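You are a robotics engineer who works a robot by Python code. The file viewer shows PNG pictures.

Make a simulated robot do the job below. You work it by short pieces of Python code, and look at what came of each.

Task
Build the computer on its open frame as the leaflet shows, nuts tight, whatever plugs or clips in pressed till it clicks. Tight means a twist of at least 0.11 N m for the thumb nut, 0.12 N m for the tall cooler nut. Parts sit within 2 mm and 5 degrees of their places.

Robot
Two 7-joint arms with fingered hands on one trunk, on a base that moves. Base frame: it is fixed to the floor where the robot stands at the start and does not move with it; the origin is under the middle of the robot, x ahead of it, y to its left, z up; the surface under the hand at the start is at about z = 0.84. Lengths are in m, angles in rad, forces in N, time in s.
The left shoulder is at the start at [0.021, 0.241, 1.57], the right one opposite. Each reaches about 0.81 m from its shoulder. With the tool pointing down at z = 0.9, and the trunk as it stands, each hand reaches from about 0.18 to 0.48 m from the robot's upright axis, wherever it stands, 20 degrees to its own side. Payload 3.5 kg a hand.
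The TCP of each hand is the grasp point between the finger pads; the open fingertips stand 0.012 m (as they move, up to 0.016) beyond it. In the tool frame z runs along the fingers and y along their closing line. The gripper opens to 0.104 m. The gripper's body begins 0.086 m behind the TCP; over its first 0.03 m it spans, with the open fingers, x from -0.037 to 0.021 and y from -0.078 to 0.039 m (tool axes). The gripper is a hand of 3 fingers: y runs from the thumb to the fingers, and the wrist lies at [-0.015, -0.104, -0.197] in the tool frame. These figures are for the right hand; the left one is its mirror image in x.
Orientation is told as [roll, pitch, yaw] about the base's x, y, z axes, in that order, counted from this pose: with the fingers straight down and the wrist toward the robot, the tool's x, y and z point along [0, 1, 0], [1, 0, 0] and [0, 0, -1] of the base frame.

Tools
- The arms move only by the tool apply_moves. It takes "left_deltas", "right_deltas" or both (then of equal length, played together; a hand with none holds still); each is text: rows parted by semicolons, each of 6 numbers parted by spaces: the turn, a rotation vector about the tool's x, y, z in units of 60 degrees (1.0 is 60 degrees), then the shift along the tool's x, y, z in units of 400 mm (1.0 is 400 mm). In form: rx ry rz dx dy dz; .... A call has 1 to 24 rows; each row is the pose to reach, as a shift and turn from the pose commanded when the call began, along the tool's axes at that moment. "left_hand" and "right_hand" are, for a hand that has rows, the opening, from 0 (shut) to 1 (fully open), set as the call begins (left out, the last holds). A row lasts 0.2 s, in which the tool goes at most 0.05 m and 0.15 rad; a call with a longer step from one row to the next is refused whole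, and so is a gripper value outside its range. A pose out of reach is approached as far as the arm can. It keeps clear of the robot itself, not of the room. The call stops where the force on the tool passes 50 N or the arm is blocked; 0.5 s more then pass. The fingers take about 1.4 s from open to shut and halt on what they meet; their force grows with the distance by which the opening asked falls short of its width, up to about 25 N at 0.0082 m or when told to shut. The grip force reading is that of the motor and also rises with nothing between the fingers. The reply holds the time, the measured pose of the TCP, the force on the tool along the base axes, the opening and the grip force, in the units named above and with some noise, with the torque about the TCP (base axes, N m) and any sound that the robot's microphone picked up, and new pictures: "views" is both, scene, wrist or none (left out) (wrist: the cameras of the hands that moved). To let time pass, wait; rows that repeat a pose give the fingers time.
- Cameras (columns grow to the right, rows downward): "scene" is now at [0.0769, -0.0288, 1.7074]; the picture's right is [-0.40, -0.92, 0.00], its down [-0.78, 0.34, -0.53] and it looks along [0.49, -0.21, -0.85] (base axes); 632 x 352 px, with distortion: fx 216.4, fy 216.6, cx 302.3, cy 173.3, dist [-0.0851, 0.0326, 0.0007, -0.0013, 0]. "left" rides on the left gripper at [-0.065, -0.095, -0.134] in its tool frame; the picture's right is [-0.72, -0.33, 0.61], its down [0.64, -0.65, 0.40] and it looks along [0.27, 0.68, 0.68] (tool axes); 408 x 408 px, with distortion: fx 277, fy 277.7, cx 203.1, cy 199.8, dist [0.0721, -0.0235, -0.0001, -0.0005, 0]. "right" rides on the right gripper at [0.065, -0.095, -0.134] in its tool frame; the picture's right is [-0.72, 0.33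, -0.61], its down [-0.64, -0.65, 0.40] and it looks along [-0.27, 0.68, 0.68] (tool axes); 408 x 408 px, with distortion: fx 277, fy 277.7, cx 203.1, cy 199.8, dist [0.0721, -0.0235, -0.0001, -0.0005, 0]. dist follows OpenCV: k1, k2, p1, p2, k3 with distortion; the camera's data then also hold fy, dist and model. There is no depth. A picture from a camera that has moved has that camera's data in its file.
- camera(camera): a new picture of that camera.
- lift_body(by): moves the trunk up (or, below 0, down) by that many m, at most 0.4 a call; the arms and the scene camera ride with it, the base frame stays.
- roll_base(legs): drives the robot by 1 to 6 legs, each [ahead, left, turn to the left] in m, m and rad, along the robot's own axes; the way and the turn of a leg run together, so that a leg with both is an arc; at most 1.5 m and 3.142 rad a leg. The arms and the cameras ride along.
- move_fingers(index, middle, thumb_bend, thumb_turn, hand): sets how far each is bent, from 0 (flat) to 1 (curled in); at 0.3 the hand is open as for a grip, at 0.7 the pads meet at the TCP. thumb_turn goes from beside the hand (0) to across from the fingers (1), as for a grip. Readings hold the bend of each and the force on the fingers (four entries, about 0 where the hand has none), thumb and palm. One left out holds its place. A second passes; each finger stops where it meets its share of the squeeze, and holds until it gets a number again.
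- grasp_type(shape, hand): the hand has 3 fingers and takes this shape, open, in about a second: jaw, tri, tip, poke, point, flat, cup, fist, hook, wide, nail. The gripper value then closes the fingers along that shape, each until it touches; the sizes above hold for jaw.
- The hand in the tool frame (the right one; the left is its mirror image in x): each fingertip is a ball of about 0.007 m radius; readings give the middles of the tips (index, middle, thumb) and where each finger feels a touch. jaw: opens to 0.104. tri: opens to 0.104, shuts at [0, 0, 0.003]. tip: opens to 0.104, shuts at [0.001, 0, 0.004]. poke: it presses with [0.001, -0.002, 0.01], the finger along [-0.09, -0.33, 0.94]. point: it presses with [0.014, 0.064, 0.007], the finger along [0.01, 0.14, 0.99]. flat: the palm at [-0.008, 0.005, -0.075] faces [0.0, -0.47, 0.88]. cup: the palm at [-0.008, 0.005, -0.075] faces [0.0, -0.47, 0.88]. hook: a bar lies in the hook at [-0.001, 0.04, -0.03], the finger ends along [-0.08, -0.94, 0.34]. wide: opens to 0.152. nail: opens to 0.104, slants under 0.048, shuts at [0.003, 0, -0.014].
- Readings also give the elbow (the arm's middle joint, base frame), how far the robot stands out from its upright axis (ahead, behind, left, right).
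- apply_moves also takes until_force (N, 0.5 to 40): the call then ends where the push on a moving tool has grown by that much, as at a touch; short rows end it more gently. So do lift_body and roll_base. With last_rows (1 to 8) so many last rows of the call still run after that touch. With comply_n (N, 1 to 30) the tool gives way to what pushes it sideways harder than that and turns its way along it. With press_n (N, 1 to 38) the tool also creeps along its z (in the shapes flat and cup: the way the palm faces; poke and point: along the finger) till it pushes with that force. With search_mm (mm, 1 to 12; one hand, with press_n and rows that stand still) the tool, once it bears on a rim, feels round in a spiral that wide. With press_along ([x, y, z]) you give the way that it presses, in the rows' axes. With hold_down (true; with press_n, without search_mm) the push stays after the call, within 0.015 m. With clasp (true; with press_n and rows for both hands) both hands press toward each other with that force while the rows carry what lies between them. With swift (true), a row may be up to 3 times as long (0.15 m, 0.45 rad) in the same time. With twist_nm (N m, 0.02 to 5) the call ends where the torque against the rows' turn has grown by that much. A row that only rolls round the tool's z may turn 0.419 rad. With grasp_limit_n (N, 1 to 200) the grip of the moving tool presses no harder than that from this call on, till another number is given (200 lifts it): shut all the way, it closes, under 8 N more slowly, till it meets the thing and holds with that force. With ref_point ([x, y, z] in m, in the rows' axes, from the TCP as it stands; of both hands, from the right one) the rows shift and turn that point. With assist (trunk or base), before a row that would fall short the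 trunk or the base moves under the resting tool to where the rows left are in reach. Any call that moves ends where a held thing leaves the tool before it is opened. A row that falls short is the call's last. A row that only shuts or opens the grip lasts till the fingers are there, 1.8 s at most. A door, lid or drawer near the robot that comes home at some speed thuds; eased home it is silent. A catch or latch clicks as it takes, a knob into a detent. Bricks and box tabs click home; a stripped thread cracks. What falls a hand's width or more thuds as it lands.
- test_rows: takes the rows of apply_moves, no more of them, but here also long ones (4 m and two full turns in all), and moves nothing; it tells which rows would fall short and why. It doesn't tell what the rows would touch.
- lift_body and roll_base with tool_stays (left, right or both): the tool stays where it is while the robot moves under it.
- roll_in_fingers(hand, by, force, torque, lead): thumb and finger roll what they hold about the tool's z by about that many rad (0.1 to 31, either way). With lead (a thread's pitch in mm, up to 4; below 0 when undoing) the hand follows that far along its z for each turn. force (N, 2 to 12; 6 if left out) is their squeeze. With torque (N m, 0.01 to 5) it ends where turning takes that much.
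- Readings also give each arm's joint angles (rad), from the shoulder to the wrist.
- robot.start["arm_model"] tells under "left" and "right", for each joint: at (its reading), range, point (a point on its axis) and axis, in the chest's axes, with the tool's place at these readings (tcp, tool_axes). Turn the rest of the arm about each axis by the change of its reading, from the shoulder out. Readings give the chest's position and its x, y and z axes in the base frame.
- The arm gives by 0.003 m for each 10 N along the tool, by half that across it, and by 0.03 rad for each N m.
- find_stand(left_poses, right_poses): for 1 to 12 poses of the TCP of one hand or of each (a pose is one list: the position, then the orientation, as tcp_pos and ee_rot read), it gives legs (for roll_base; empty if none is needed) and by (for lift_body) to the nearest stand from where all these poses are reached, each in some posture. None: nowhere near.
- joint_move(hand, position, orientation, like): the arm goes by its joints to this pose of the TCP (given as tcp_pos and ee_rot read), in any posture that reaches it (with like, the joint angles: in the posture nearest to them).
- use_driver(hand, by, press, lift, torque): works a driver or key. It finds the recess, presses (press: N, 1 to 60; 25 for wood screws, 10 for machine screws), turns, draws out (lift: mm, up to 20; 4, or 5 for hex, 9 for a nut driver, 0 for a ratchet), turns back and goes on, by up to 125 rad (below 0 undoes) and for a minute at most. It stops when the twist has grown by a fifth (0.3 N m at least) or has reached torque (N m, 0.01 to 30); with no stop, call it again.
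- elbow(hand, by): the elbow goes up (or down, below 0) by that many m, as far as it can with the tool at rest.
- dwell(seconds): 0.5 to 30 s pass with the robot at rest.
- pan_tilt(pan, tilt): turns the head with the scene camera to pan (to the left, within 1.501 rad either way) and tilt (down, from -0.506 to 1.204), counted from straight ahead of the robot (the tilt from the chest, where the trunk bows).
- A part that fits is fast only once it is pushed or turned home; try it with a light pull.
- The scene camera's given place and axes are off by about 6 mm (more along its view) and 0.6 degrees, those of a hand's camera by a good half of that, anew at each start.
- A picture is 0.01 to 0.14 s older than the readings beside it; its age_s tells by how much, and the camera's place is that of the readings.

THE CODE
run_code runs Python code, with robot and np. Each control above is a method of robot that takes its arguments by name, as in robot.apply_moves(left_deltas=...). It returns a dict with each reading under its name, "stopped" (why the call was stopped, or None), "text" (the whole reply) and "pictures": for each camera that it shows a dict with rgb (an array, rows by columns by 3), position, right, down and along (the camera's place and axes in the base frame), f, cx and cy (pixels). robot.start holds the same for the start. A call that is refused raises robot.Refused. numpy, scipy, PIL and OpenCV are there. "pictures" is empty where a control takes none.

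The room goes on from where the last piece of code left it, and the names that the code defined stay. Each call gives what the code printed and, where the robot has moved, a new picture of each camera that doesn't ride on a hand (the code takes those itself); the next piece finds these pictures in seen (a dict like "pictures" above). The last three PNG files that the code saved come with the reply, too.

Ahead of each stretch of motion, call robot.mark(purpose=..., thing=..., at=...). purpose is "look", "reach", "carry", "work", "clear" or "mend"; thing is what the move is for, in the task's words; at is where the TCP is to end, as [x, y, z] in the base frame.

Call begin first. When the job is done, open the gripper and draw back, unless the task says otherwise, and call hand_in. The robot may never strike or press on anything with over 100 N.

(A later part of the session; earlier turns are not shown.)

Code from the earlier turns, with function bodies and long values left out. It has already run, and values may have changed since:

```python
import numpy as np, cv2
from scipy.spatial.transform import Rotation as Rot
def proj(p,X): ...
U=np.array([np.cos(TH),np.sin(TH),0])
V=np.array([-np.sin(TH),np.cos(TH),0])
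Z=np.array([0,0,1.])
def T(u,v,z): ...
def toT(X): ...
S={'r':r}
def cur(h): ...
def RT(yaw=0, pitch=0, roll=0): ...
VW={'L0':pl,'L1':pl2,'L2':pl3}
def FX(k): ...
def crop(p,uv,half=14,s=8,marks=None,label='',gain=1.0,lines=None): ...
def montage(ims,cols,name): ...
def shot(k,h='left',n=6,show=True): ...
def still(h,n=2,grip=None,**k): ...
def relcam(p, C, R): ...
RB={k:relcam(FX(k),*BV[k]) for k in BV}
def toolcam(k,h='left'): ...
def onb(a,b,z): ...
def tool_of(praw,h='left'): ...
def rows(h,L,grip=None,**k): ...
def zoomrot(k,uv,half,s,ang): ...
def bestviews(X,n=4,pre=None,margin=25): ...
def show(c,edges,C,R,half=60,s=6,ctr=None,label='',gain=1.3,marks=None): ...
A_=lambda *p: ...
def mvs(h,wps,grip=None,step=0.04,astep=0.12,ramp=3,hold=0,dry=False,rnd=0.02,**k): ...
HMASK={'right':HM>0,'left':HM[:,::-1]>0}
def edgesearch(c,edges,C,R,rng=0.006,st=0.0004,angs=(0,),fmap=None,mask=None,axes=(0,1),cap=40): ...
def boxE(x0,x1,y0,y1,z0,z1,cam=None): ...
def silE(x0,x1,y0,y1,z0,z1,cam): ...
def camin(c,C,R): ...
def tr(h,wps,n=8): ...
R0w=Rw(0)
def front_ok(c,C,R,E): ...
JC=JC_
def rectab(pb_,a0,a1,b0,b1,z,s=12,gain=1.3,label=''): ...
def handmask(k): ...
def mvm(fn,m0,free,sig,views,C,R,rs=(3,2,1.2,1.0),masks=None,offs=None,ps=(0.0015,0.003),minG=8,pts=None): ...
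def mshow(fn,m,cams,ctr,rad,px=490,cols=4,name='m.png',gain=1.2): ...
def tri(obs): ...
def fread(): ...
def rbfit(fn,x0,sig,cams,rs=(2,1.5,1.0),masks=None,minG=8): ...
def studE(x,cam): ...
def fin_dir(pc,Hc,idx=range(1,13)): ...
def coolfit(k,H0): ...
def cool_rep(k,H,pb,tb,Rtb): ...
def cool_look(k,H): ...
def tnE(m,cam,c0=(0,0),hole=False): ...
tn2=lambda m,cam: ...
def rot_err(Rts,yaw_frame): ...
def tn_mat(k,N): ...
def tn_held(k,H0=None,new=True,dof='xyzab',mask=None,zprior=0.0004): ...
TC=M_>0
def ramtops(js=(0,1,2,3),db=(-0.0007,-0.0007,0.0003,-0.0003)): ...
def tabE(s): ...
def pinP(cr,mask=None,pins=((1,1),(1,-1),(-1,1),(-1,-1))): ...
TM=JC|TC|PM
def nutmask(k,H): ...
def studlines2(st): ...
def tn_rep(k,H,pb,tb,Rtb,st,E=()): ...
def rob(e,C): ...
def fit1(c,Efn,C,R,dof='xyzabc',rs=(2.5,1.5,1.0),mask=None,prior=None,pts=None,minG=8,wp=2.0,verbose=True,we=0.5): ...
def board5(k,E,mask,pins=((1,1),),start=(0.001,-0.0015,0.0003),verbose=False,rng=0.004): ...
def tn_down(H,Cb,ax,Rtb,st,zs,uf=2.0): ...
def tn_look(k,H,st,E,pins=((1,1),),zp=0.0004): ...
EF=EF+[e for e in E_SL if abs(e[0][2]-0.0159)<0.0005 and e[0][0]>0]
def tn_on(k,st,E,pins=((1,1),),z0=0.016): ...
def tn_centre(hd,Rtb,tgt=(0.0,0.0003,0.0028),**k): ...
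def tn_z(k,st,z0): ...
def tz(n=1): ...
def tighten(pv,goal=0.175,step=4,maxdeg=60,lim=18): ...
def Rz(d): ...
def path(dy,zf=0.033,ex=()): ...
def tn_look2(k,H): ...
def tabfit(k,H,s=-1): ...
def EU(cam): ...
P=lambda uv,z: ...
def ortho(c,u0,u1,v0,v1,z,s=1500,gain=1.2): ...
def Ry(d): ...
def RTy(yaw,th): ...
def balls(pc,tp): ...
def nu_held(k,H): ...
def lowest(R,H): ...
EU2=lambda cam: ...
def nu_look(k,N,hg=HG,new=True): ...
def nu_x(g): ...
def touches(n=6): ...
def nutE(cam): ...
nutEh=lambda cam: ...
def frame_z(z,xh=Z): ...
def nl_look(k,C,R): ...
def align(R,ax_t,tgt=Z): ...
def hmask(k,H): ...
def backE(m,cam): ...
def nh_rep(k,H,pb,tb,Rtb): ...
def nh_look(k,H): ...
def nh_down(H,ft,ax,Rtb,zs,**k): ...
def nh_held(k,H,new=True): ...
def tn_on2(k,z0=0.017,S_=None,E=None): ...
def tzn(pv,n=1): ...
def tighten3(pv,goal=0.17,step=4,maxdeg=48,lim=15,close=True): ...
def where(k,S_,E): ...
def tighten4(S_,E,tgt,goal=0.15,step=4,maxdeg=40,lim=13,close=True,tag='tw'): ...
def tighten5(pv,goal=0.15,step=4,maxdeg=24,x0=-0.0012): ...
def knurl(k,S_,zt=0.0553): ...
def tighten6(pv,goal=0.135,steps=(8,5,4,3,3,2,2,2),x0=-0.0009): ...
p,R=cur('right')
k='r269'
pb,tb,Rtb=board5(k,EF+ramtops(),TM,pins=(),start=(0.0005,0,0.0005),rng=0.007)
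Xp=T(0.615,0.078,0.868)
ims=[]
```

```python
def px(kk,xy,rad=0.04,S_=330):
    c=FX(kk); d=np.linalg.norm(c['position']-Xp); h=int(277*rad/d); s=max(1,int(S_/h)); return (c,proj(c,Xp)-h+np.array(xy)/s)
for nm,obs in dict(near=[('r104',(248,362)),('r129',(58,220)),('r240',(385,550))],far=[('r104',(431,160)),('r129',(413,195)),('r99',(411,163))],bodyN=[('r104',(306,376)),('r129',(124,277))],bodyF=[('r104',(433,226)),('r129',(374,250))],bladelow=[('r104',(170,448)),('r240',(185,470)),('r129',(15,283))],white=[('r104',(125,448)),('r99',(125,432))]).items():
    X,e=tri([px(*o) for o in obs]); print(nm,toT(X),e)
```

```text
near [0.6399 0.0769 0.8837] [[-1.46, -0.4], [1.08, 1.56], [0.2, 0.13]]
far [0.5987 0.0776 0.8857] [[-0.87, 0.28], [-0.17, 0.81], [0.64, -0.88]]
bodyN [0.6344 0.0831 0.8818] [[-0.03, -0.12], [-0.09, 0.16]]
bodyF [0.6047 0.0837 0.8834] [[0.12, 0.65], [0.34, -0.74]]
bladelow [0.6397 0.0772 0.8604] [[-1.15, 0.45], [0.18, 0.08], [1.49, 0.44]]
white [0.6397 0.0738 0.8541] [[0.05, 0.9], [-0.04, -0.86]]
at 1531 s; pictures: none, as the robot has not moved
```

```python
def segs12(b):
    return boxE(*b)
def blocked(P,cam,b,eps=0.00015):
    lo=np.array(b[0::2])+eps; hi=np.array(b[1::2])-eps; d=cam-P
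    with np.errstate(divide='ignore',invalid='ignore'): t1=(lo-P)/d; t2=(hi-P)/d
    tn=np.nanmax(np.minimum(t1,t2),-1); tf=np.nanmin(np.maximum(t1,t2),-1); return (tf>np.maximum(tn,0))&(tn<1)
def boxmodel(bf,mref,nuse=None,extra=None,seg=0.004):
    """bf(m)-> list of boxes; edges of the first nuse boxes, hidden parts left out"""
    cache={}
    def fn(m,cam):
        key=tuple(np.round(cam,4)); 
        if key not in cache:
            B=bf(mref); L=[]
            for i,b in enumerate(B[:nuse]):
                for j,(A,Bb) in enumerate(boxE(*b)):
                    n=max(2,int(np.linalg.norm(Bb-A)/0.001)); t=(np.arange(n)+0.5)/n; P=A+t[:,None]*(Bb-A); vis=np.ones(n,bool)
                    for q,b2 in enumerate(B):
                        vis&=~blocked(P,cam,b2)
                        if q!=i: vis&=~np.all((P>np.array(b2[0::2])-2e-4)&(P<np.array(b2[1::2])+2e-4),1)
                    s=None
                    for q in range(n+1):
                        if q<n and vis[q] and s is None: s=q
                        if s is not None and (q==n or not vis[q] or (q-s)>=30):
                            if q-s>=2: L.append((i,j,s/n,q/n))
                            s=q if (q<n and vis[q]) else None
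            cache[key]=L
        B=[boxE(*b) for b in bf(m)[:nuse]]
        E=[(B[i][j][0]+t0*(B[i][j][1]-B[i][j][0]),B[i][j][0]+t1*(B[i][j][1]-B[i][j][0])) for i,j,t0,t1 in cache[key]]
        return E+(extra(m,cam) if extra else [])
    return fn
def plugB(m,rest=True):
    B=[(-m['bl'],m['bl'],-m['bt'],m['bt'],m['z1'],m['z3']),(-m['yl'],m['yl'],-m['yw'],m['yw'],m['z2a'],m['z2b']),(-m['wl'],m['wl'],-m['ww'],m['ww'],m['z0'],m['z1'])]
    if rest: B+=[(-0.0265,0.0265,0.0045,0.0095,0,0.006),(-0.0265,0.0265,-0.0095,-0.0045,0,0.006),(0.0265,0.0315,-0.0095,0.0095,0,0.004)]
    return B
PM0=dict(bl=0.0206,bt=0.0009,z1=0.014,z3=0.039,yl=0.015,yw=0.0065,z2a=0.018,z2b=0.036,wl=0.024,ww=0.0035,z0=0.001)
CP=T(0.6195,0.0772,0.8455); vs=['r127','r129','r104','r99','r96','r135','r240','r126']
PMf,offs,cams=mvm(boxmodel(plugB,PM0,3),PM0,['bl','bt','z1','z3','yl','yw','z2a','z2b','wl','ww'],0.002,vs,CP,R0w,rs=(4,2.5,1.5),minG=8)
fnP=boxmodel(plugB,PMf,3); PMf,offs,cams=mvm(fnP,PMf,['bl','bt','z1','z3','yl','yw','z2a','z2b','wl','ww'],0.002,vs,CP,R0w,rs=(1.5,1.0),offs=offs,minG=8)
for kk in vs: print(kk,(offs[kk][:3]*1e3).round(1),np.degrees(offs[kk][3:]).round(2))
mshow(fnP,PMf,cams,(0,0,0.02),0.036,px=495,gain=1.0)
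```

```text
n 2468 med 0.20 {'bl': np.float64(22.65), 'bt': np.float64(0.01), 'z1': np.float64(12.46), 'z3': np.float64(32.56), 'yl': np.float64(16.08), 'yw': np.float64(6.88), 'z2a': np.float64(14.96), 'z2b': np.float64(32.22), 'wl': np.float64(25.79), 'ww': np.float64(3.96)}
mean off [-1.6 -0.2  1.8] [ 0.35 -0.02 -0.47]
n 2209 med 0.15 {'bl': np.float64(22.64), 'bt': np.float64(0.0), 'z1': np.float64(12.84), 'z3': np.float64(32.64), 'yl': np.float64(16.09), 'yw': np.float64(6.87), 'z2a': np.float64(15.38), 'z2b': np.float64(32.38), 'wl': np.float64(25.97), 'ww': np.float64(4.0)}
mean off [-1.6 -0.   1.7] [ 0.56 -0.08 -0.48]
r127 [-3.  -0.2  0.2] [ 1.76 -0.05 -0.14]
r129 [-1.9 -0.4  0.1] [ 1.76 -0.24 -0.02]
r104 [-3.2  1.4  1.4] [ 1.14  0.01 -2.31]
r99 [-0.8  0.6  3. ] [ 1.4  -0.31 -1.41]
r96 [-4.3 -0.5 -1.5] [-2.47 -0.03  0.08]
r135 [0.2 0.1 3.8] [ 2.2  -0.03 -0.03]
r240 [-0. -0. -0.] [-0. -0.  0.]
r126 [ 0.5 -1.3  6.8] [-1.34 -0.02 -0.03]
at 1531 s; pictures: m.png
```

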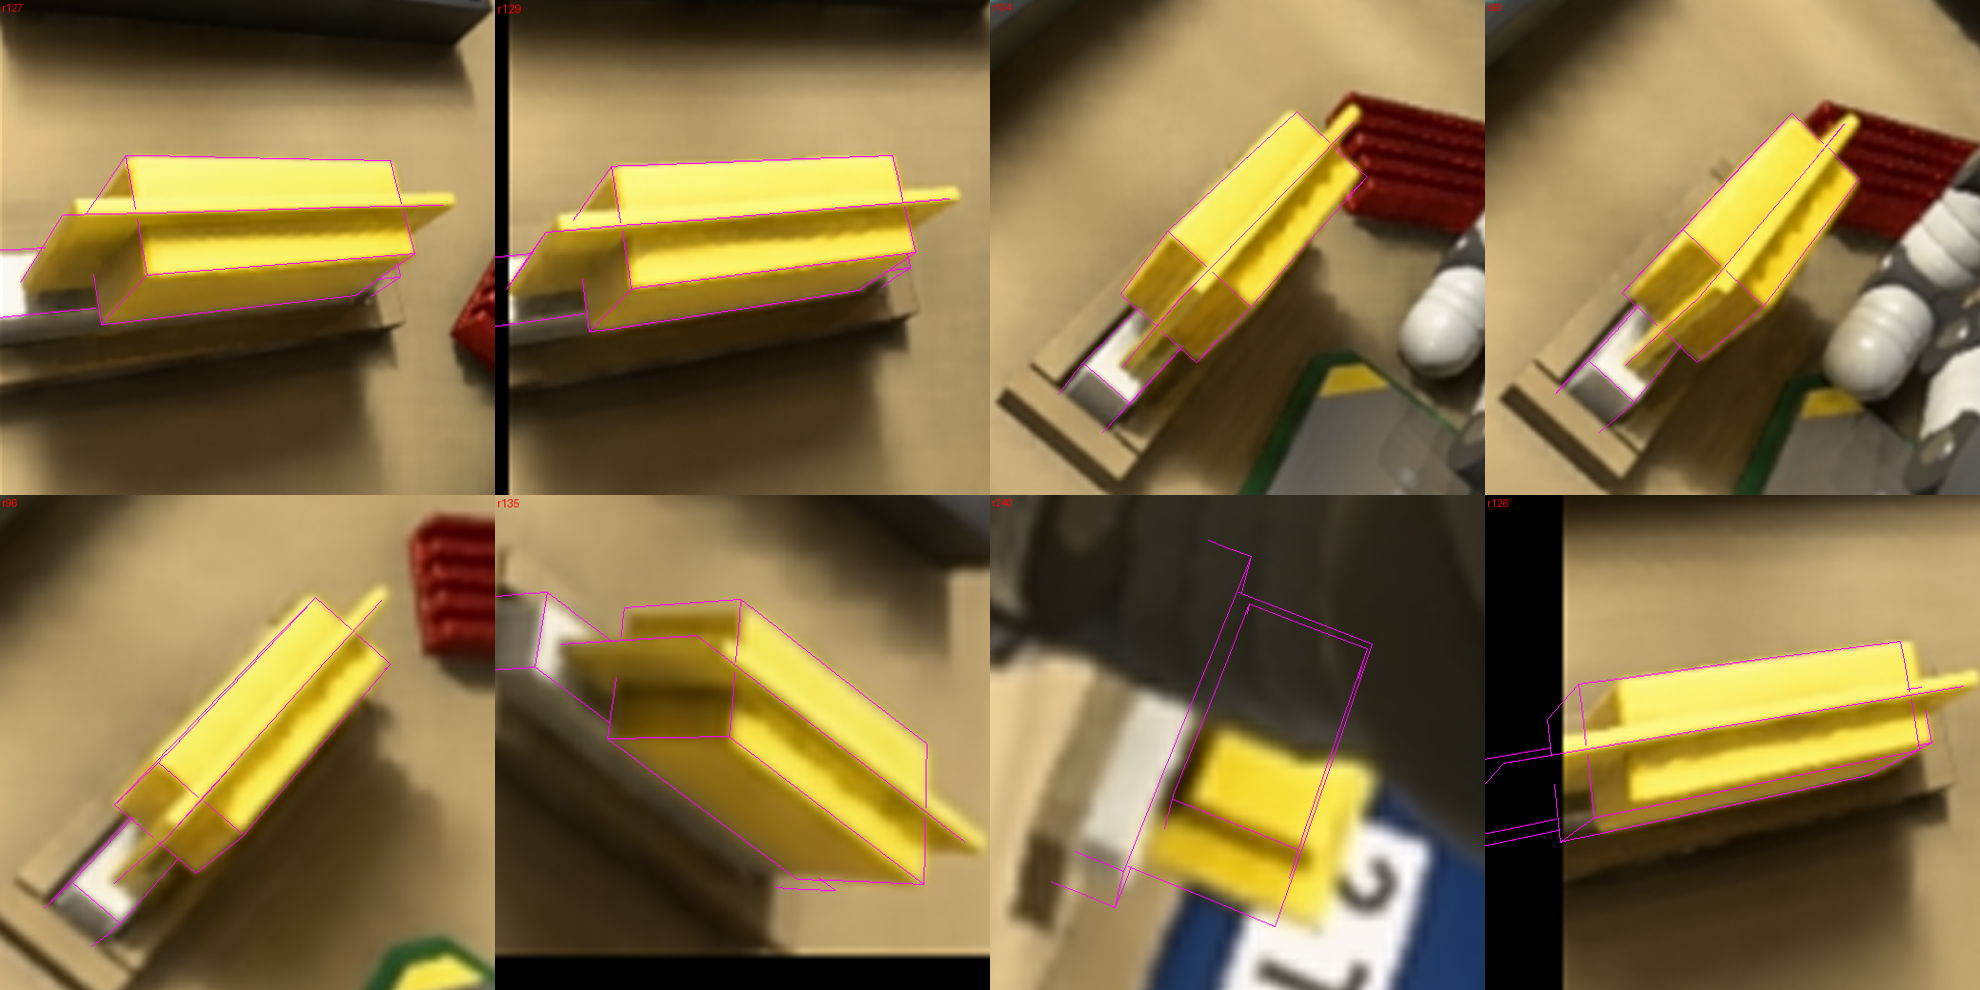

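```python
pts={}
def addp(kk,pf,xy): pts.setdefault(kk,[]).append((pf,px(kk,xy)[1]))
near=lambda m:A_(m['bl'],0,m['z3']); far=lambda m:A_(-m['bl'],0,m['z3']); bN=lambda m:A_(m['yl'],m['yw'],m['z2b']); bF=lambda m:A_(-m['yl'],m['yw'],m['z2b']); bLN=lambda m:A_(m['yl'],-m['yw'],m['z2b']); bLF=lambda m:A_(-m['yl'],-m['yw'],m['z2b']); low=lambda m:A_(m['bl'],0,m['z1'])
for kk,L in dict(r104=[(near,(248,360)),(far,(431,160)),(bN,(306,376)),(bF,(433,226)),(bLN,(222,304)),(bLF,(357,163)),(low,(173,450))],r129=[(near,(58,220)),(far,(415,195)),(bN,(124,279)),(bF,(374,251)),(bLN,(108,171)),(bLF,(358,162))],r99=[(near,(268,346)),(far,(411,163)),(bN,(312,362)),(bF,(415,226)),(bLN,(228,294)),(bLF,(345,163)),(low,(168,430))],r240=[(near,(385,552)),(low,(185,470))]).items():
    for pf,xy in L: addp(kk,pf,xy)
vs=['r104','r129','r99','r240']; zm=np.zeros((408,408),bool)
c=FX('r240'); uv=proj(c,Xp); m240=np.ones((408,408),np.uint8); h=int(277*0.04/np.linalg.norm(c['position']-Xp)); s=int(330/h)
cv2.fillPoly(m240,[np.round(uv-h+np.array([(0,260),(250,345),(470,395),(470,640),(0,640)])/s).astype(np.int32)],0); MK={'r240':m240>0}
fr=['bl','z1','z3','yl','yw','z2a','z2b','wl','ww']
PMf,offs,cams=mvm(boxmodel(plugB,PM0,3),PM0,fr,0.002,vs,CP,R0w,rs=(0,1.5),minG=8,pts=pts,masks=MK)
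vs+=['r127','r96','r135']
fnP=boxmodel(plugB,PMf,3)
for kk in vs[4:]:
    c=relcam(FX(kk),CP,R0w); Cc,Rr=edgesearch(c,fnP(PMf,c['position']),np.zeros(3),np.eye(3),rng=0.004,st=0.0004,mask=handmask(kk)); offs[kk]=np.r_[Cc,0,0,0]
PMf,offs,cams=mvm(fnP,PMf,fr+['bt'],0.001,vs,CP,R0w,rs=(1.5,1.2,1.0),offs=offs,minG=8,masks=MK)
for kk in vs: print(kk,(offs[kk][:3]*1e3).round(1),np.degrees(offs[kk][3:]).round(2))
mshow(fnP,PMf,cams,(0,0,0.02),0.036,px=495,gain=1.0)
```

```text
n 1329 med 0.20 {'bl': np.float64(21.52), 'z1': np.float64(14.68), 'z3': np.float64(38.29), 'yl': np.float64(15.6), 'yw': np.float64(6.61), 'z2a': np.float64(17.66), 'z2b': np.float64(35.24), 'wl': np.float64(24.01), 'ww': np.float64(3.75)}
mean off [-0.5 -0.3  0.4] [-0.02  0.08  0.04]
n 2129 med 0.12 {'bl': np.float64(21.79), 'z1': np.float64(13.82), 'z3': np.float64(38.14), 'yl': np.float64(15.77), 'yw': np.float64(6.74), 'z2a': np.float64(17.06), 'z2b': np.float64(35.22), 'wl': np.float64(23.83), 'ww': np.float64(3.84), 'bt': np.float64(0.92)}
mean off [-0.7 -0.2  0.6] [ 0.17  0.02 -0.1 ]
r104 [0.  0.3 1.6] [ 0.01 -0.84 -0.03]
r129 [-1.5 -0.4 -1.3] [ 0.99  0.14 -0.13]
r99 [0.6 0.2 1.3] [-0.02 -0.07 -0.03]
r240 [-0.5 -0.2  0.1] [-0.    0.01  0.  ]
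r127 [-2.9 -0.5 -1.4] [ 0.23  0.92 -0.45]
r96 [-0.6 -0.   2.9] [-0.02 -0.01  0.04]
r135 [-0.3 -1.   0.8] [-0.01  0.01 -0.09]
at 1531 s; pictures: m.png
```

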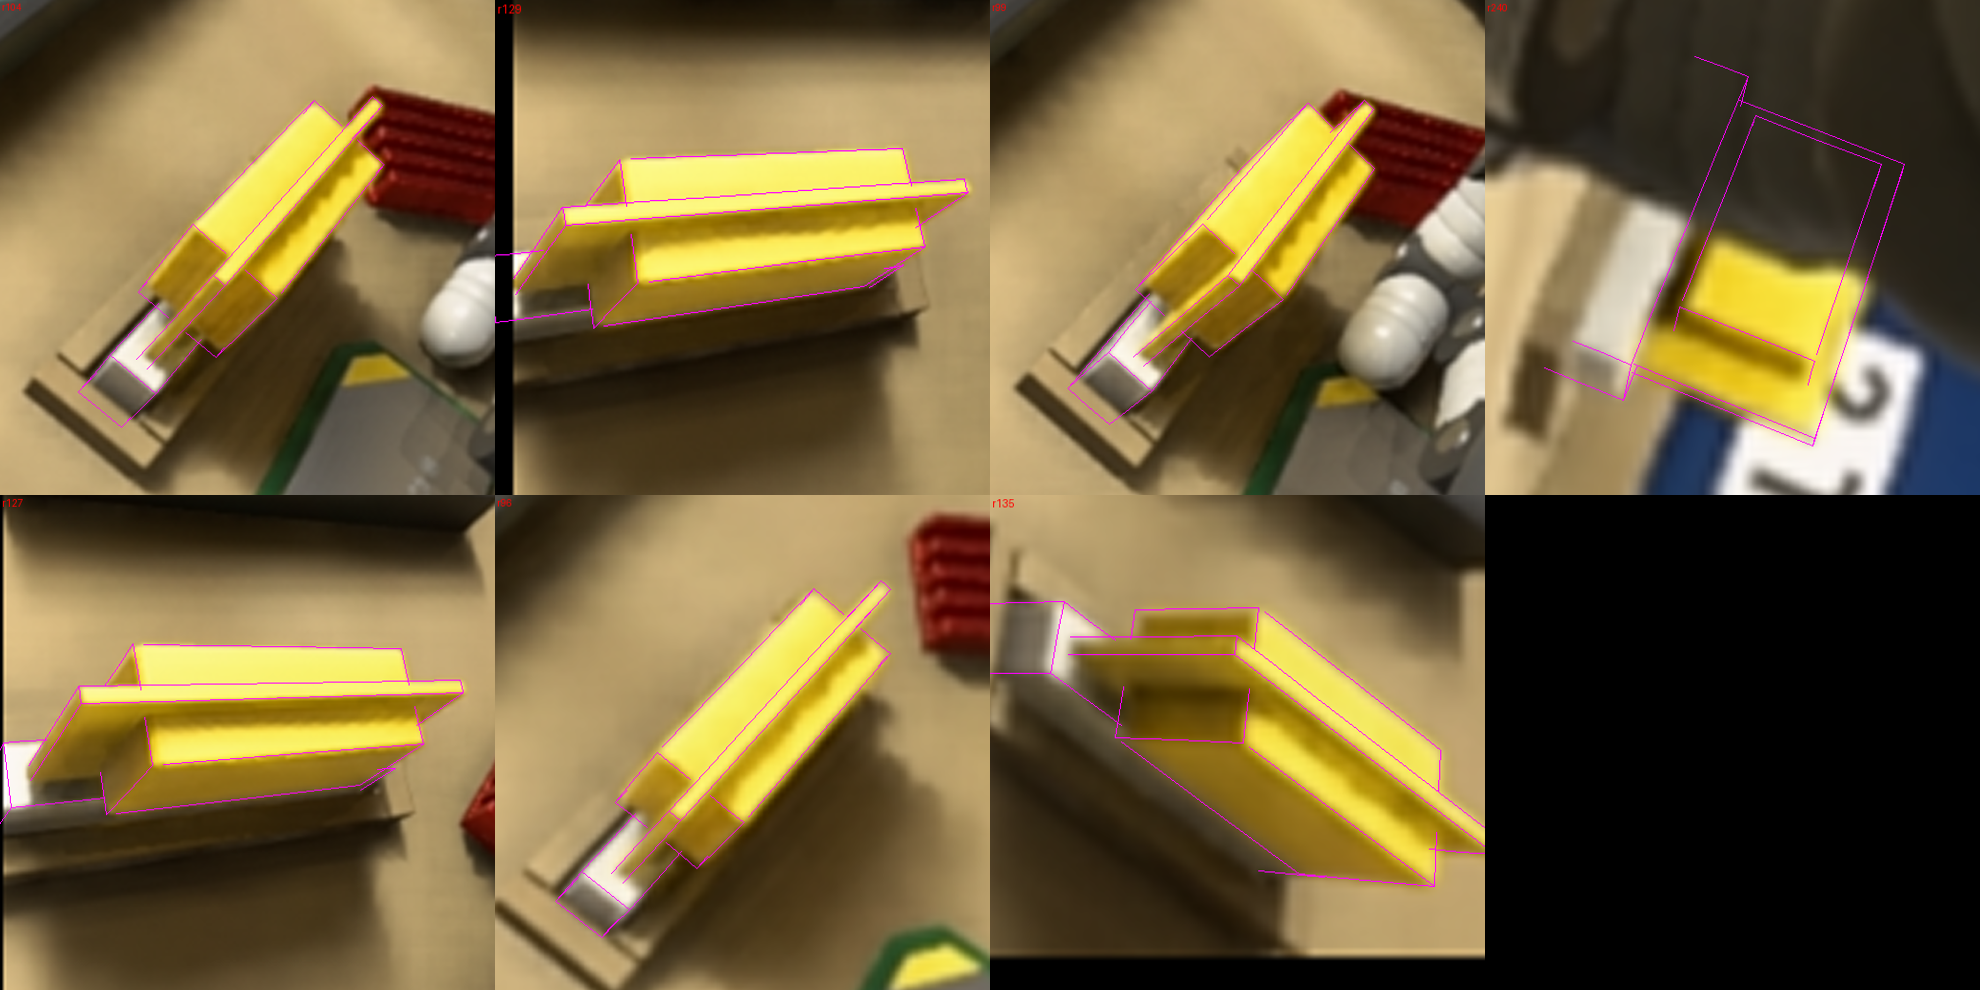

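```python
Xs=A_(-0.007,0.0998,0.009); L=[]
for kk,pb_ in RB.items():
    if not kk.startswith('r'): continue
    d=Xs-pb_['position']; dist=np.linalg.norm(d)
    if d@pb_['along']/dist<0.75: continue
    uv=proj(pb_,np.array([Xs+A_(s*0.027,0,0) for s in(1,0,-1)]))
    if (uv<5).any() or (uv>403).any(): continue
    if HMASK['right'][uv[:,1].astype(int),uv[:,0].astype(int)].any(): continue
    L.append((round(dist,3),kk,(pb_['position']*1e3).round(0).tolist()))
L.sort(); print(L[:40])
ks=[l[1] for l in L]; ks=[ks[i] for i in np.linspace(0,min(len(ks)-1,30),6).astype(int)]
montage([rectab(RB[kk],-42,28,88,112,0.009,s=14,gain=1.0,label=kk)[0] for kk in ks],2,'m.png')
```

```text
[(np.float64(0.121), 'r39', [45.0, 131.0, 114.0]), (np.float64(0.15), 'r24', [-16.0, 193.0, 126.0]), (np.float64(0.15), 'r25', [-15.0, 194.0, 126.0]), (np.float64(0.153), 'r38', [-27.0, 211.0, 112.0]), (np.float64(0.154), 'r36', [-24.0, 198.0, 126.0]), (np.float64(0.154), 'r37', [-24.0, 198.0, 127.0]), (np.float64(0.156), 'r23', [-16.0, 193.0, 134.0]), (np.float64(0.156), 'r35', [-28.0, 200.0, 128.0]), (np.float64(0.158), 'r22', [-12.0, 194.0, 136.0]), (np.float64(0.161), 'rtw1', [-10.0, 193.0, 141.0]), (np.float64(0.165), 'r31', [-21.0, 198.0, 141.0]), (np.float64(0.165), 'rtw0', [-21.0, 198.0, 141.0]), (np.float64(0.166), 'r33', [-22.0, 198.0, 142.0]), (np.float64(0.167), 'r30', [-25.0, 200.0, 142.0]), (np.float64(0.168), 'r28', [-24.0, 200.0, 143.0]), (np.float64(0.168), 'r29', [-25.0, 200.0, 143.0]), (np.float64(0.168), 'r32', [-25.0, 201.0, 143.0]), (np.float64(0.169), 'r18', [-14.0, 190.0, 151.0]), (np.float64(0.177), 'r196', [28.0, 150.0, 175.0]), (np.float64(0.178), 'r170', [44.0, 163.0, 167.0]), (np.float64(0.179), 'r179', [26.0, 158.0, 175.0]), (np.float64(0.179), 'r185', [29.0, 148.0, 178.0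]), (np.float64(0.179), 'r186', [29.0, 148.0, 178.0]), (np.float64(0.179), 'r187', [28.0, 149.0, 178.0]), (np.float64(0.179), 'r194', [28.0, 145.0, 179.0]), (np.float64(0.181), 'r191', [27.0, 152.0, 179.0]), (np.float64(0.181), 'r193', [28.0, 144.0, 181.0]), (np.float64(0.181), 'r195', [28.0, 149.0, 179.0]), (np.float64(0.183), 'r27', [-20.0, 197.0, 163.0]), (np.float64(0.184), 'r178', [27.0, 160.0, 180.0]), (np.float64(0.184), 'r184', [29.0, 148.0, 182.0]), (np.float64(0.185), 'r190', [28.0, 148.0, 184.0]), (np.float64(0.185), 'r192', [28.0, 144.0, 185.0]), (np.float64(0.186), 'r168', [35.0, 160.0, 180.0]), (np.float64(0.191), 'r167', [33.0, 155.0, 187.0]), (np.float64(0.21), 'r183', [34.0, 150.0, 209.0]), (np.float64(0.221), 'r188', [73.0, 151.0, 208.0])]
at 1531 s; pictures: m.png
```

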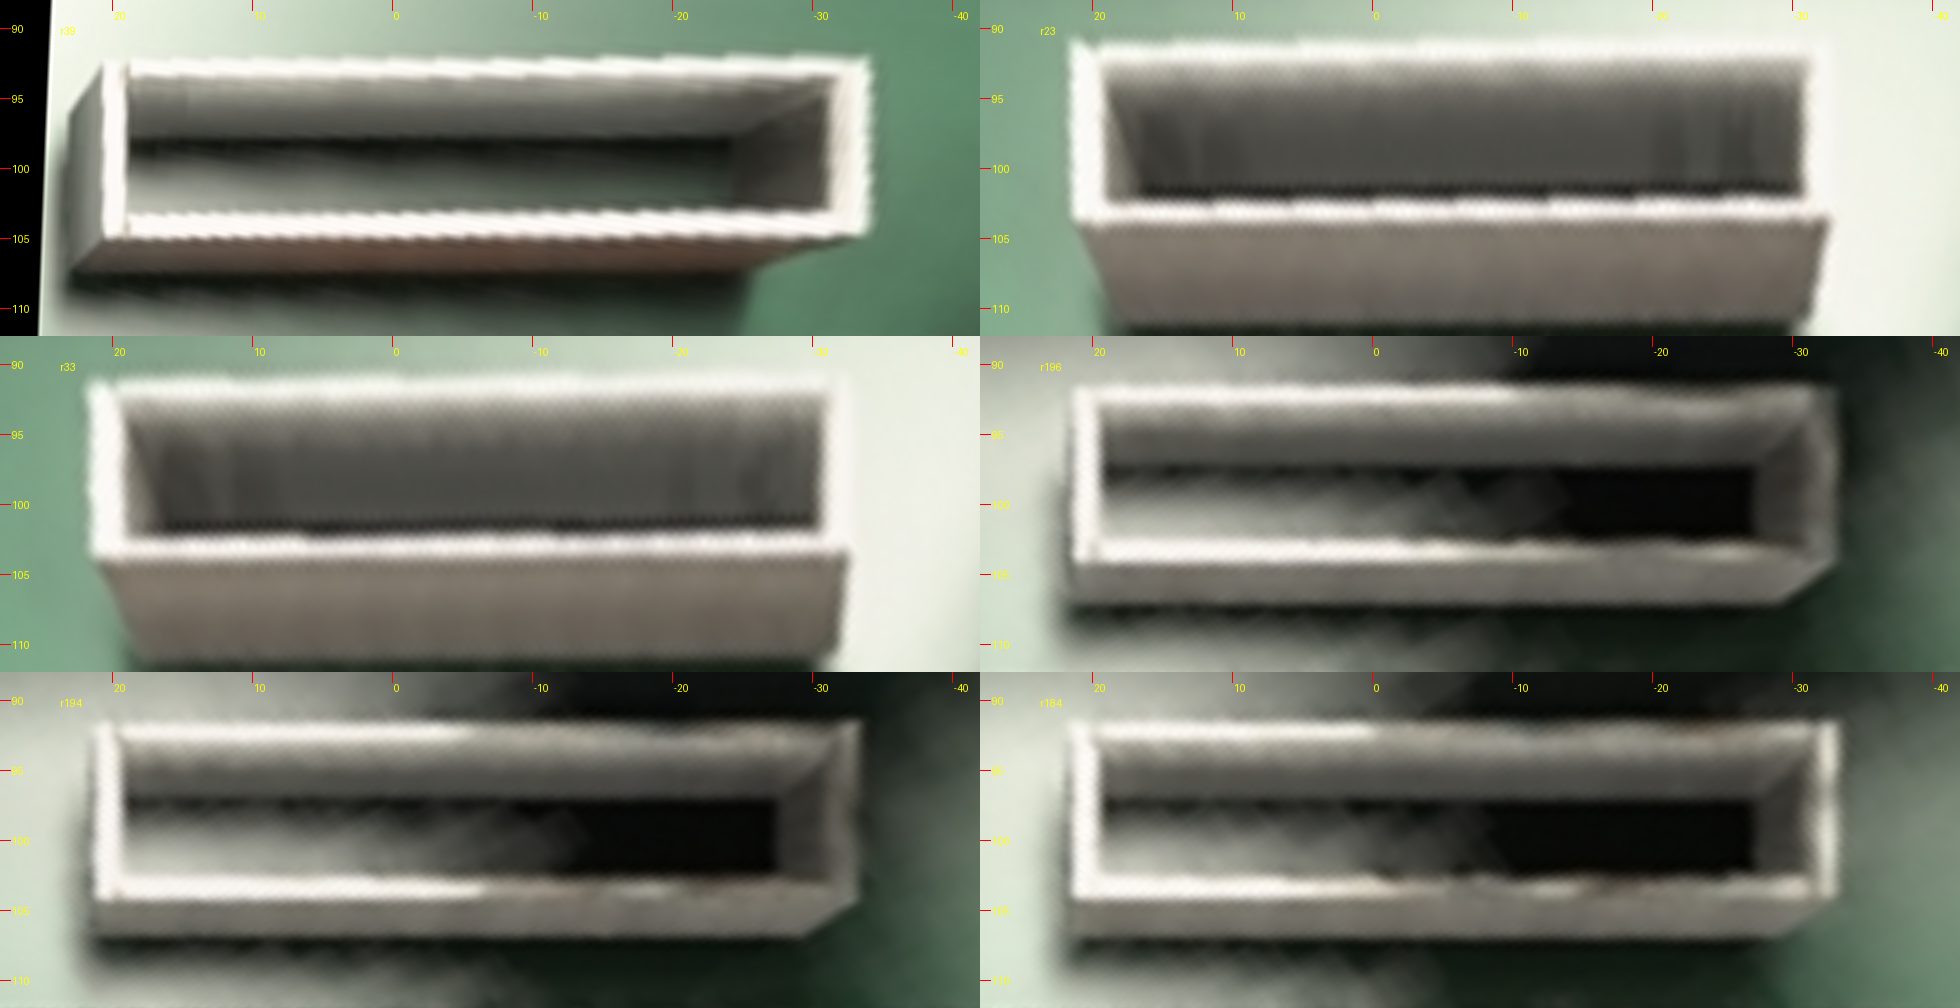

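```python
def sockE(x,cam):
    a,b,hl,hw,h=x; E=silE(a-hl,a+hl,b-hw,b+hw,0,h,cam)
    return E+[(A,B) for A,B in boxE(a-hl,a+hl,b-hw,b+hw,0,h,cam) if A[2]==h and B[2]==h and not any(np.allclose(A,A2) and np.allclose(B,B2) for A2,B2 in E)]
cs={kk:RB[kk] for kk in('r196','r194','r184','r170','r168','r188','r183','r39','r23','r33','r38')}
SK=rbfit(sockE,[-0.0059,0.0982,0.027,0.0063,0.0104],0.002,cs,rs=(2.5,1.5,1.0),masks={kk:HMASK['right'] for kk in cs})
montage([show(cs[kk],sockE(SK,cs[kk]['position']),np.zeros(3),np.eye(3),60,5,ctr=(SK[0],SK[1],0.005),gain=1.0,label=kk) for kk in('r196','r188','r39','r23','r170','r38')],3,'m.png')
CPw=T(0.6188,0.0770,0.8455+0.0005)
GJ=A_(-0.0015,0,0.0035); ZG=0.0275
for yw in(90,-90):
    Rg=RT(yw); Pg=CPw+ZG*Z-Rg@GJ
    W=[(T(0.88,-0.45,0.955),RT(80)),(T(0.82,-0.31,0.95),RT(85)),(T(0.73,-0.12,0.945),RT(90)),(Pg+0.06*Z-0.02*V+0.01*U,Rg),(Pg+0.04*Z,Rg),(Pg,Rg)]
    print(yw,tr('right',W)[1][:200]); break
Rs=RT(98.72); Ps=onb(SK[0],SK[1],ZG+0.002)-Rs@GJ; print(toT(Ps))
print(tr('right',W+[(Pg+0.05*Z,Rg),(T(0.73,-0.12,0.945),RT(92)),(T(0.82,-0.31,0.945),RT(96)),(Ps+0.04*Z,Rs),(Ps,Rs)])[1][:200])
```

```text
rbfit n 2011 med 0.15 [-5.53 98.67 26.78  6.14 11.66]
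90 every row is in reach
right fingertips at the last pose, as now bent (base frame): [[0.607, -0.159, 0.874], [0.591, -0.154, 0.874], [0.617, -0.114, 0.875]]
[ 0.8738 -0.4443  0.8944]
every row is in reach
right fingertips at the last pose, as now bent (base frame): [[0.677, -0.735, 0.891], [0.66, -0.733, 0.891], [0.68, -0.689, 0.892]]
at 1531 s; pictures: scene, m.png
```

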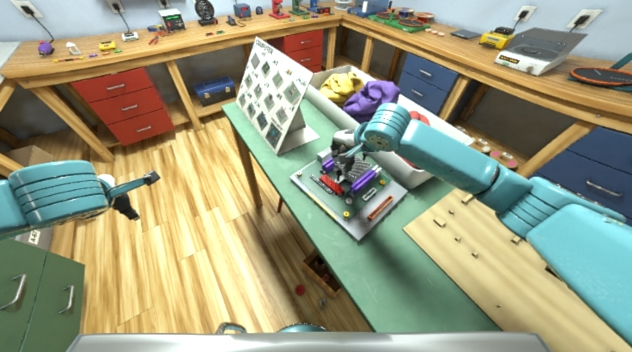

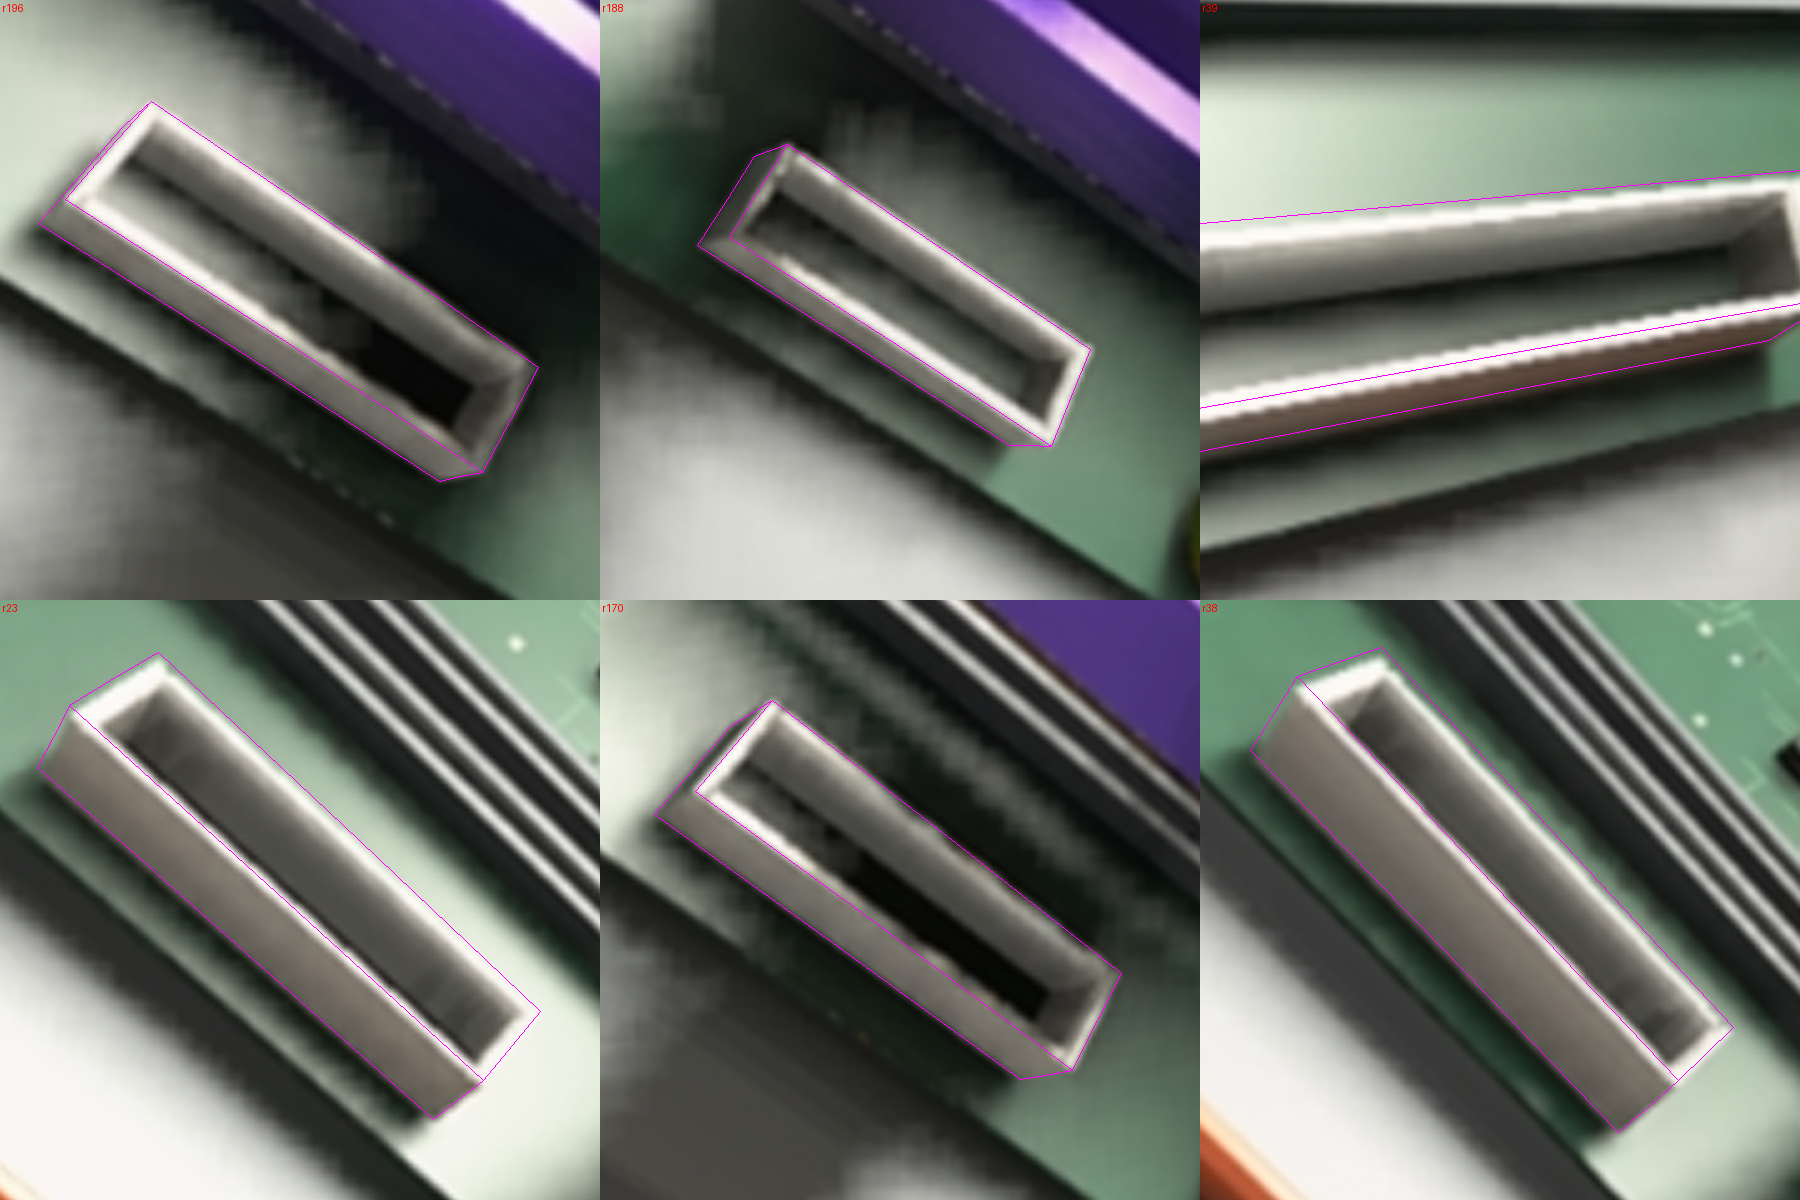

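```python
PLG=dict(PMf); PLG['z0']=0.0005
GJ=A_(-0.0018,0.0003,0.0037); ZG=0.0295; Rg=RT(90); Pg=CPw+ZG*Z-Rg@GJ
wps=[(T(0.88,-0.45,0.955),RT(80)),(T(0.82,-0.31,0.95),RT(85)),(T(0.73,-0.12,0.945),RT(89)),(Pg+0.058*Z-0.03*V+0.015*U,Rg),(Pg+0.042*Z,Rg)]
robot.mark(purpose='reach',thing='yellow plug',at=list(Pg))
mvs('right',wps,step=0.047,grip=0.30)
def obj_look(k,fn,m,C,R,G,ctr,rad=55,dof='xyzc',prior=(0.003,0.003,0.002,0.01),mask=None,new=True,search=0.005,gain=1.0):
    """fit a thing at rest; G = grip point in its frame; returns the thing's pose and the grip point in the tool"""
    if new: shot(k,'right',n=8,show=False)
    c=FX(k); pc=toolcam(k,'right'); tp=np.array(S['r']['right_fingertips']); mask=handmask(k) if mask is None else mask
    cam0=camin(c,C,R); E=front_ok(c,C,R,fn(m,cam0))
    if search: C,R=edgesearch(c,E,C,R,rng=search,st=0.0004,mask=mask)
    C,R=fit1(c,lambda cam:E,C,R,dof,rs=(2,1.5,1.0),prior=list(prior),minG=8,mask=mask,verbose=False)
    pt,Rt=tool_of(VW[k],'right'); g=Rt.T@(C+R@G-pt); Rts=R.T@Rt
    print(fit1.q,toT(C),'yaw %.1f'%np.degrees(np.arctan2(toT(R[:,0])[1],toT(R[:,0])[0])),'grip point in tool',(g*1e3).round(1))
    L=[proj(c,C+np.array([A,B])@R.T) for A,B in E]+balls(pc,tp)
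    crop(pc,proj(c,C+R@A_(*ctr)),rad,max(2,int(480/rad)),gain=gain,lines=L).save('m.png'); return C,R,g,Rts
fnP=boxmodel(plugB,PLG,3)
CPw,RPw,g,Rts=obj_look('r270',fnP,PLG,CPw-0.0005*Z,R0w,A_(0,0,ZG),(0,0,0.03),rad=70); print(rot_err(Rts,90))
```

```text
right T [0.6197 0.0746 0.9215] F [-0.6  0.2 -0.8] w 0.0321 gf 0.1 | stop: None | right joints allow a turn about the tool's z of: [1.571, -1.396]
   err mm [-0.9 -2.7  0.3] deg 0.25
(161, 0.14023224185561475) [0.6181 0.0768 0.8457] yaw 0.1 grip point in tool [-1.9 -2.3 47.6]
[-0.0862  0.1742 -0.053 ]
at 1535 s; pictures: scene, m.png
```

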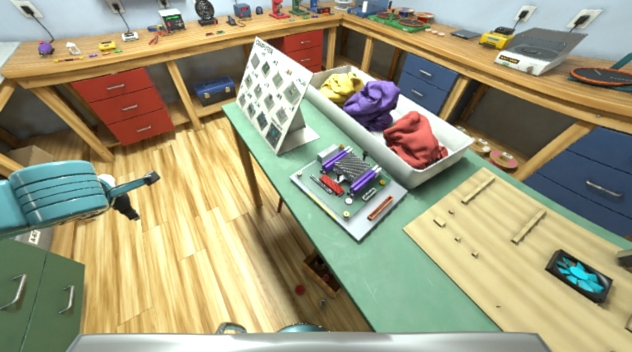

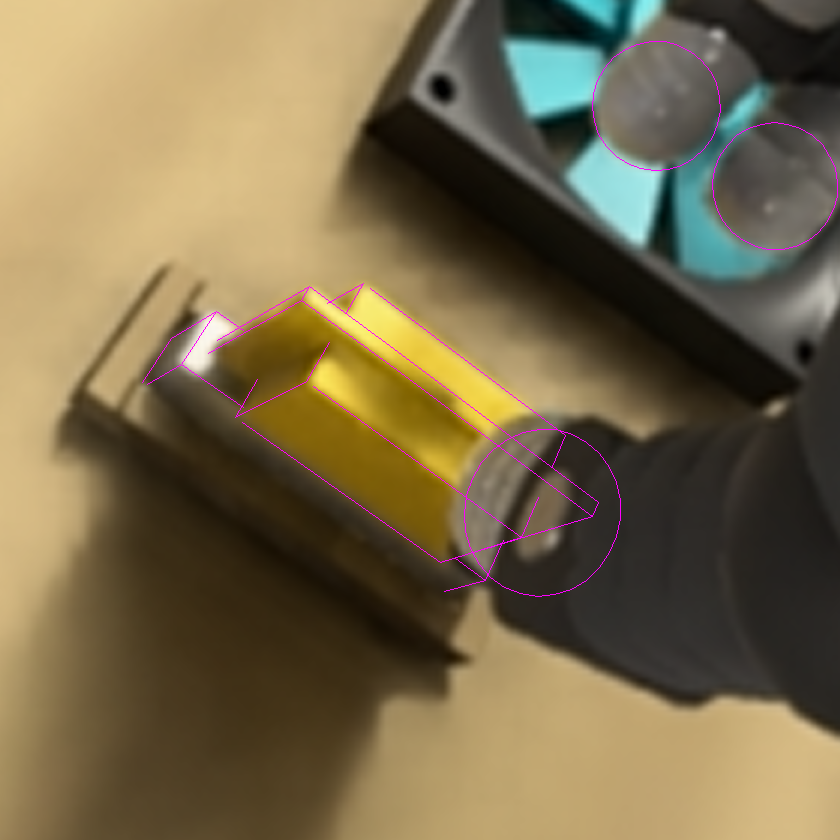

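```python
d=g-GJ
rows('right',[(0,0,0,d[0]*min(1,2*t),d[1]*min(1,2*t),d[2]*t) for t in(0.12,0.3,0.5,0.7,0.86,0.96,1,1)]); fread()
CPw,RPw,g,Rts=obj_look('r271',fnP,PLG,CPw,RPw,A_(0,0,ZG),(0,0,0.02),rad=65,search=0.003); print(rot_err(Rts,90))
```

```text
right T [0.6185 0.0772 0.8787] F [-0.2  0.7 -0.4] w 0.0321 gf 0.1 | stop: None | right joints allow a turn about the tool's z of: [1.571, -0.175]
['right_wrist_force: [0.0, 0.7, -0.4]', 'right_ft_torque: [-0.01, 0.0, -0.03]', 'right_gripper_width: 0.0321', 'right_finger_force: 0.1', 'right_finger forces: [0.0, 0.0, 0.0, 0.0, 0.0, 0.1]', 'right_fingertips: [[0.006, 0.0218, 0.0044], [-0.0109, 0.0233, 0.0036], [0.0, -0.0242, 0.0024]]']
(126, 0.2824197028316518) [0.6193 0.0776 0.8453] yaw 0.1 grip point in tool [-0.3  0.2  4.2]
[ 0.002   0.1403 -0.198 ]
at 1536 s; pictures: scene, m.png
```

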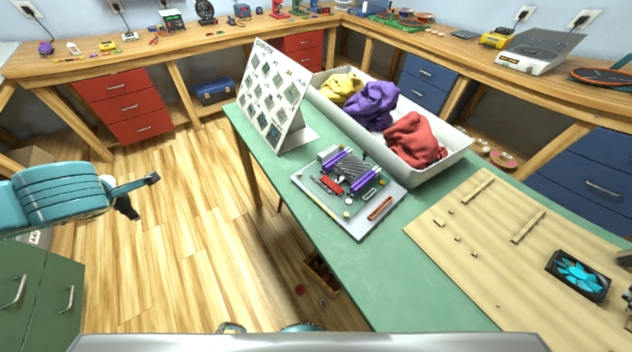

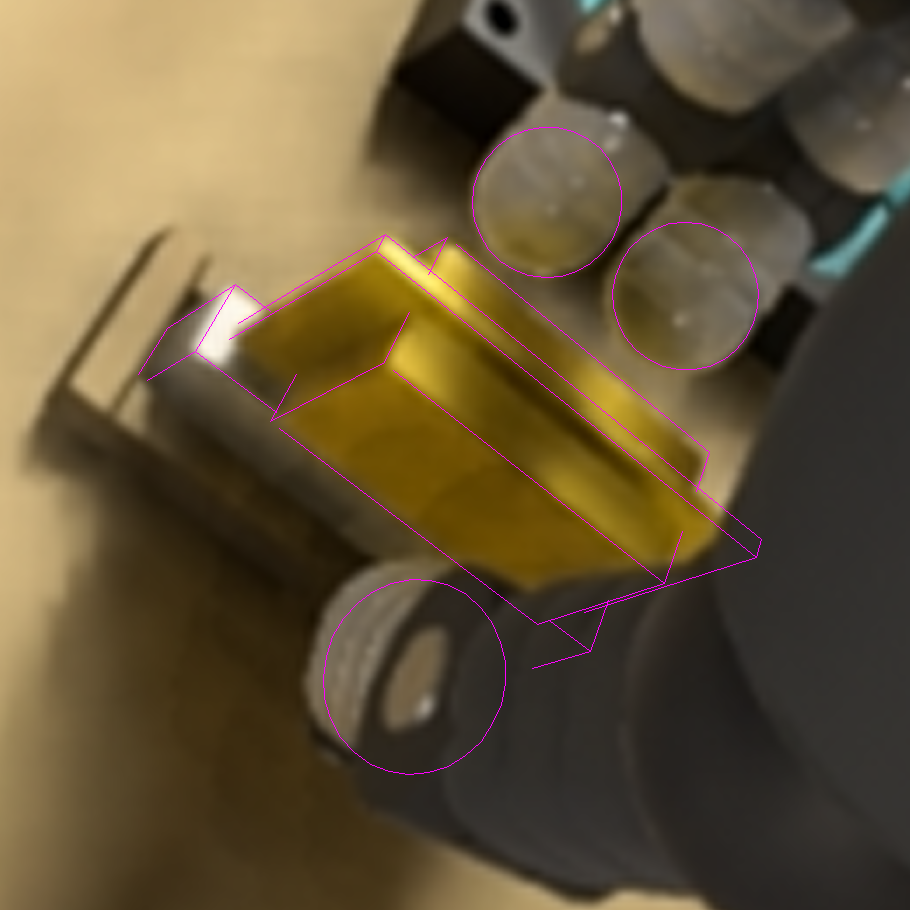

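```python
r=still('right',4,grip=0.0,grasp_limit_n=16); fread()
fnH=boxmodel(lambda m:plugB(m,False),PLG,3)
def obj_held(k,fn,m,H,piv,ctr,rad=60,prior=(0.001,0.001,0.0007,0.03,0.02,0.02),mask=None,new=True,gain=1.3,rs=(2.5,1.5,1.0),Efilter=None):
    if new: shot(k,'right',n=8,show=False)
    pc=toolcam(k,'right'); mask=JC if mask is None else mask
    E=front_ok(pc,H[0],H[1],fn(m,camin(pc,*H))); 
    if Efilter: E=[e for e in E if Efilter(e)]
    Ep=[(A-piv,B-piv) for A,B in E]
    C,R=fit1(pc,lambda cam:Ep,H[0]+H[1]@piv,H[1],'xyzabc',rs=rs,prior=list(prior),mask=mask,minG=8,verbose=False); H2=(C-R@piv,R)
    print(fit1.q,'grip pt',(C*1e3).round(1),'origin',(H2[0]*1e3).round(1),'turn vs start',np.degrees(Rot.from_matrix(R@H[1].T).as_rotvec()).round(1))
    show(pc,E,*H2,rad,max(2,int(480/rad)),ctr=ctr,gain=gain).save('m.png'); return H2
pt,Rt=tool_of(VW['r271'],'right'); Hp=(Rt.T@(CPw-pt),Rt.T@RPw)
Hp=obj_held('r272',fnP,PLG,Hp,A_(0,0,ZG),(0,0,0.02),mask=JC|TC)
```

```text
right T [0.6185 0.077  0.8787] F [-0.6 -1.1  0.4] w 0.008 gf 16.3 | stop: None | right joints allow a turn about the tool's z of: [1.571, -0.175]
['right_wrist_force: [-0.9, -0.8, 0.4]', 'right_mean force: [-0.11, -0.02, 0.26]', 'right_ft_torque: [-0.01, 0.04, -0.01]', 'right_gripper_width: 0.008', 'right_finger_force: 16.3', 'right_finger forces: [11.8, 4.4, 0.0, 0.1, 15.5, 0.0]', 'right_fingertips: [[0.0064, 0.0087, 0.0036], [-0.011, 0.009, 0.0035], [-0.0002, -0.0142, 0.0036]]', 'right_touch: [[0.0056, 0.0048, 0.0048], [-0.0104, 0.0052, 0.0036], [0.0002, -0.0095, 0.0017]]']
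(110, 0.20548189947906245) grip pt [-0.2 -0.8  4.4] origin [ 0.4 -1.4 33.9] turn vs start [ 1.1  1.1 -0.9]
at 1538 s; pictures: scene, m.png
```

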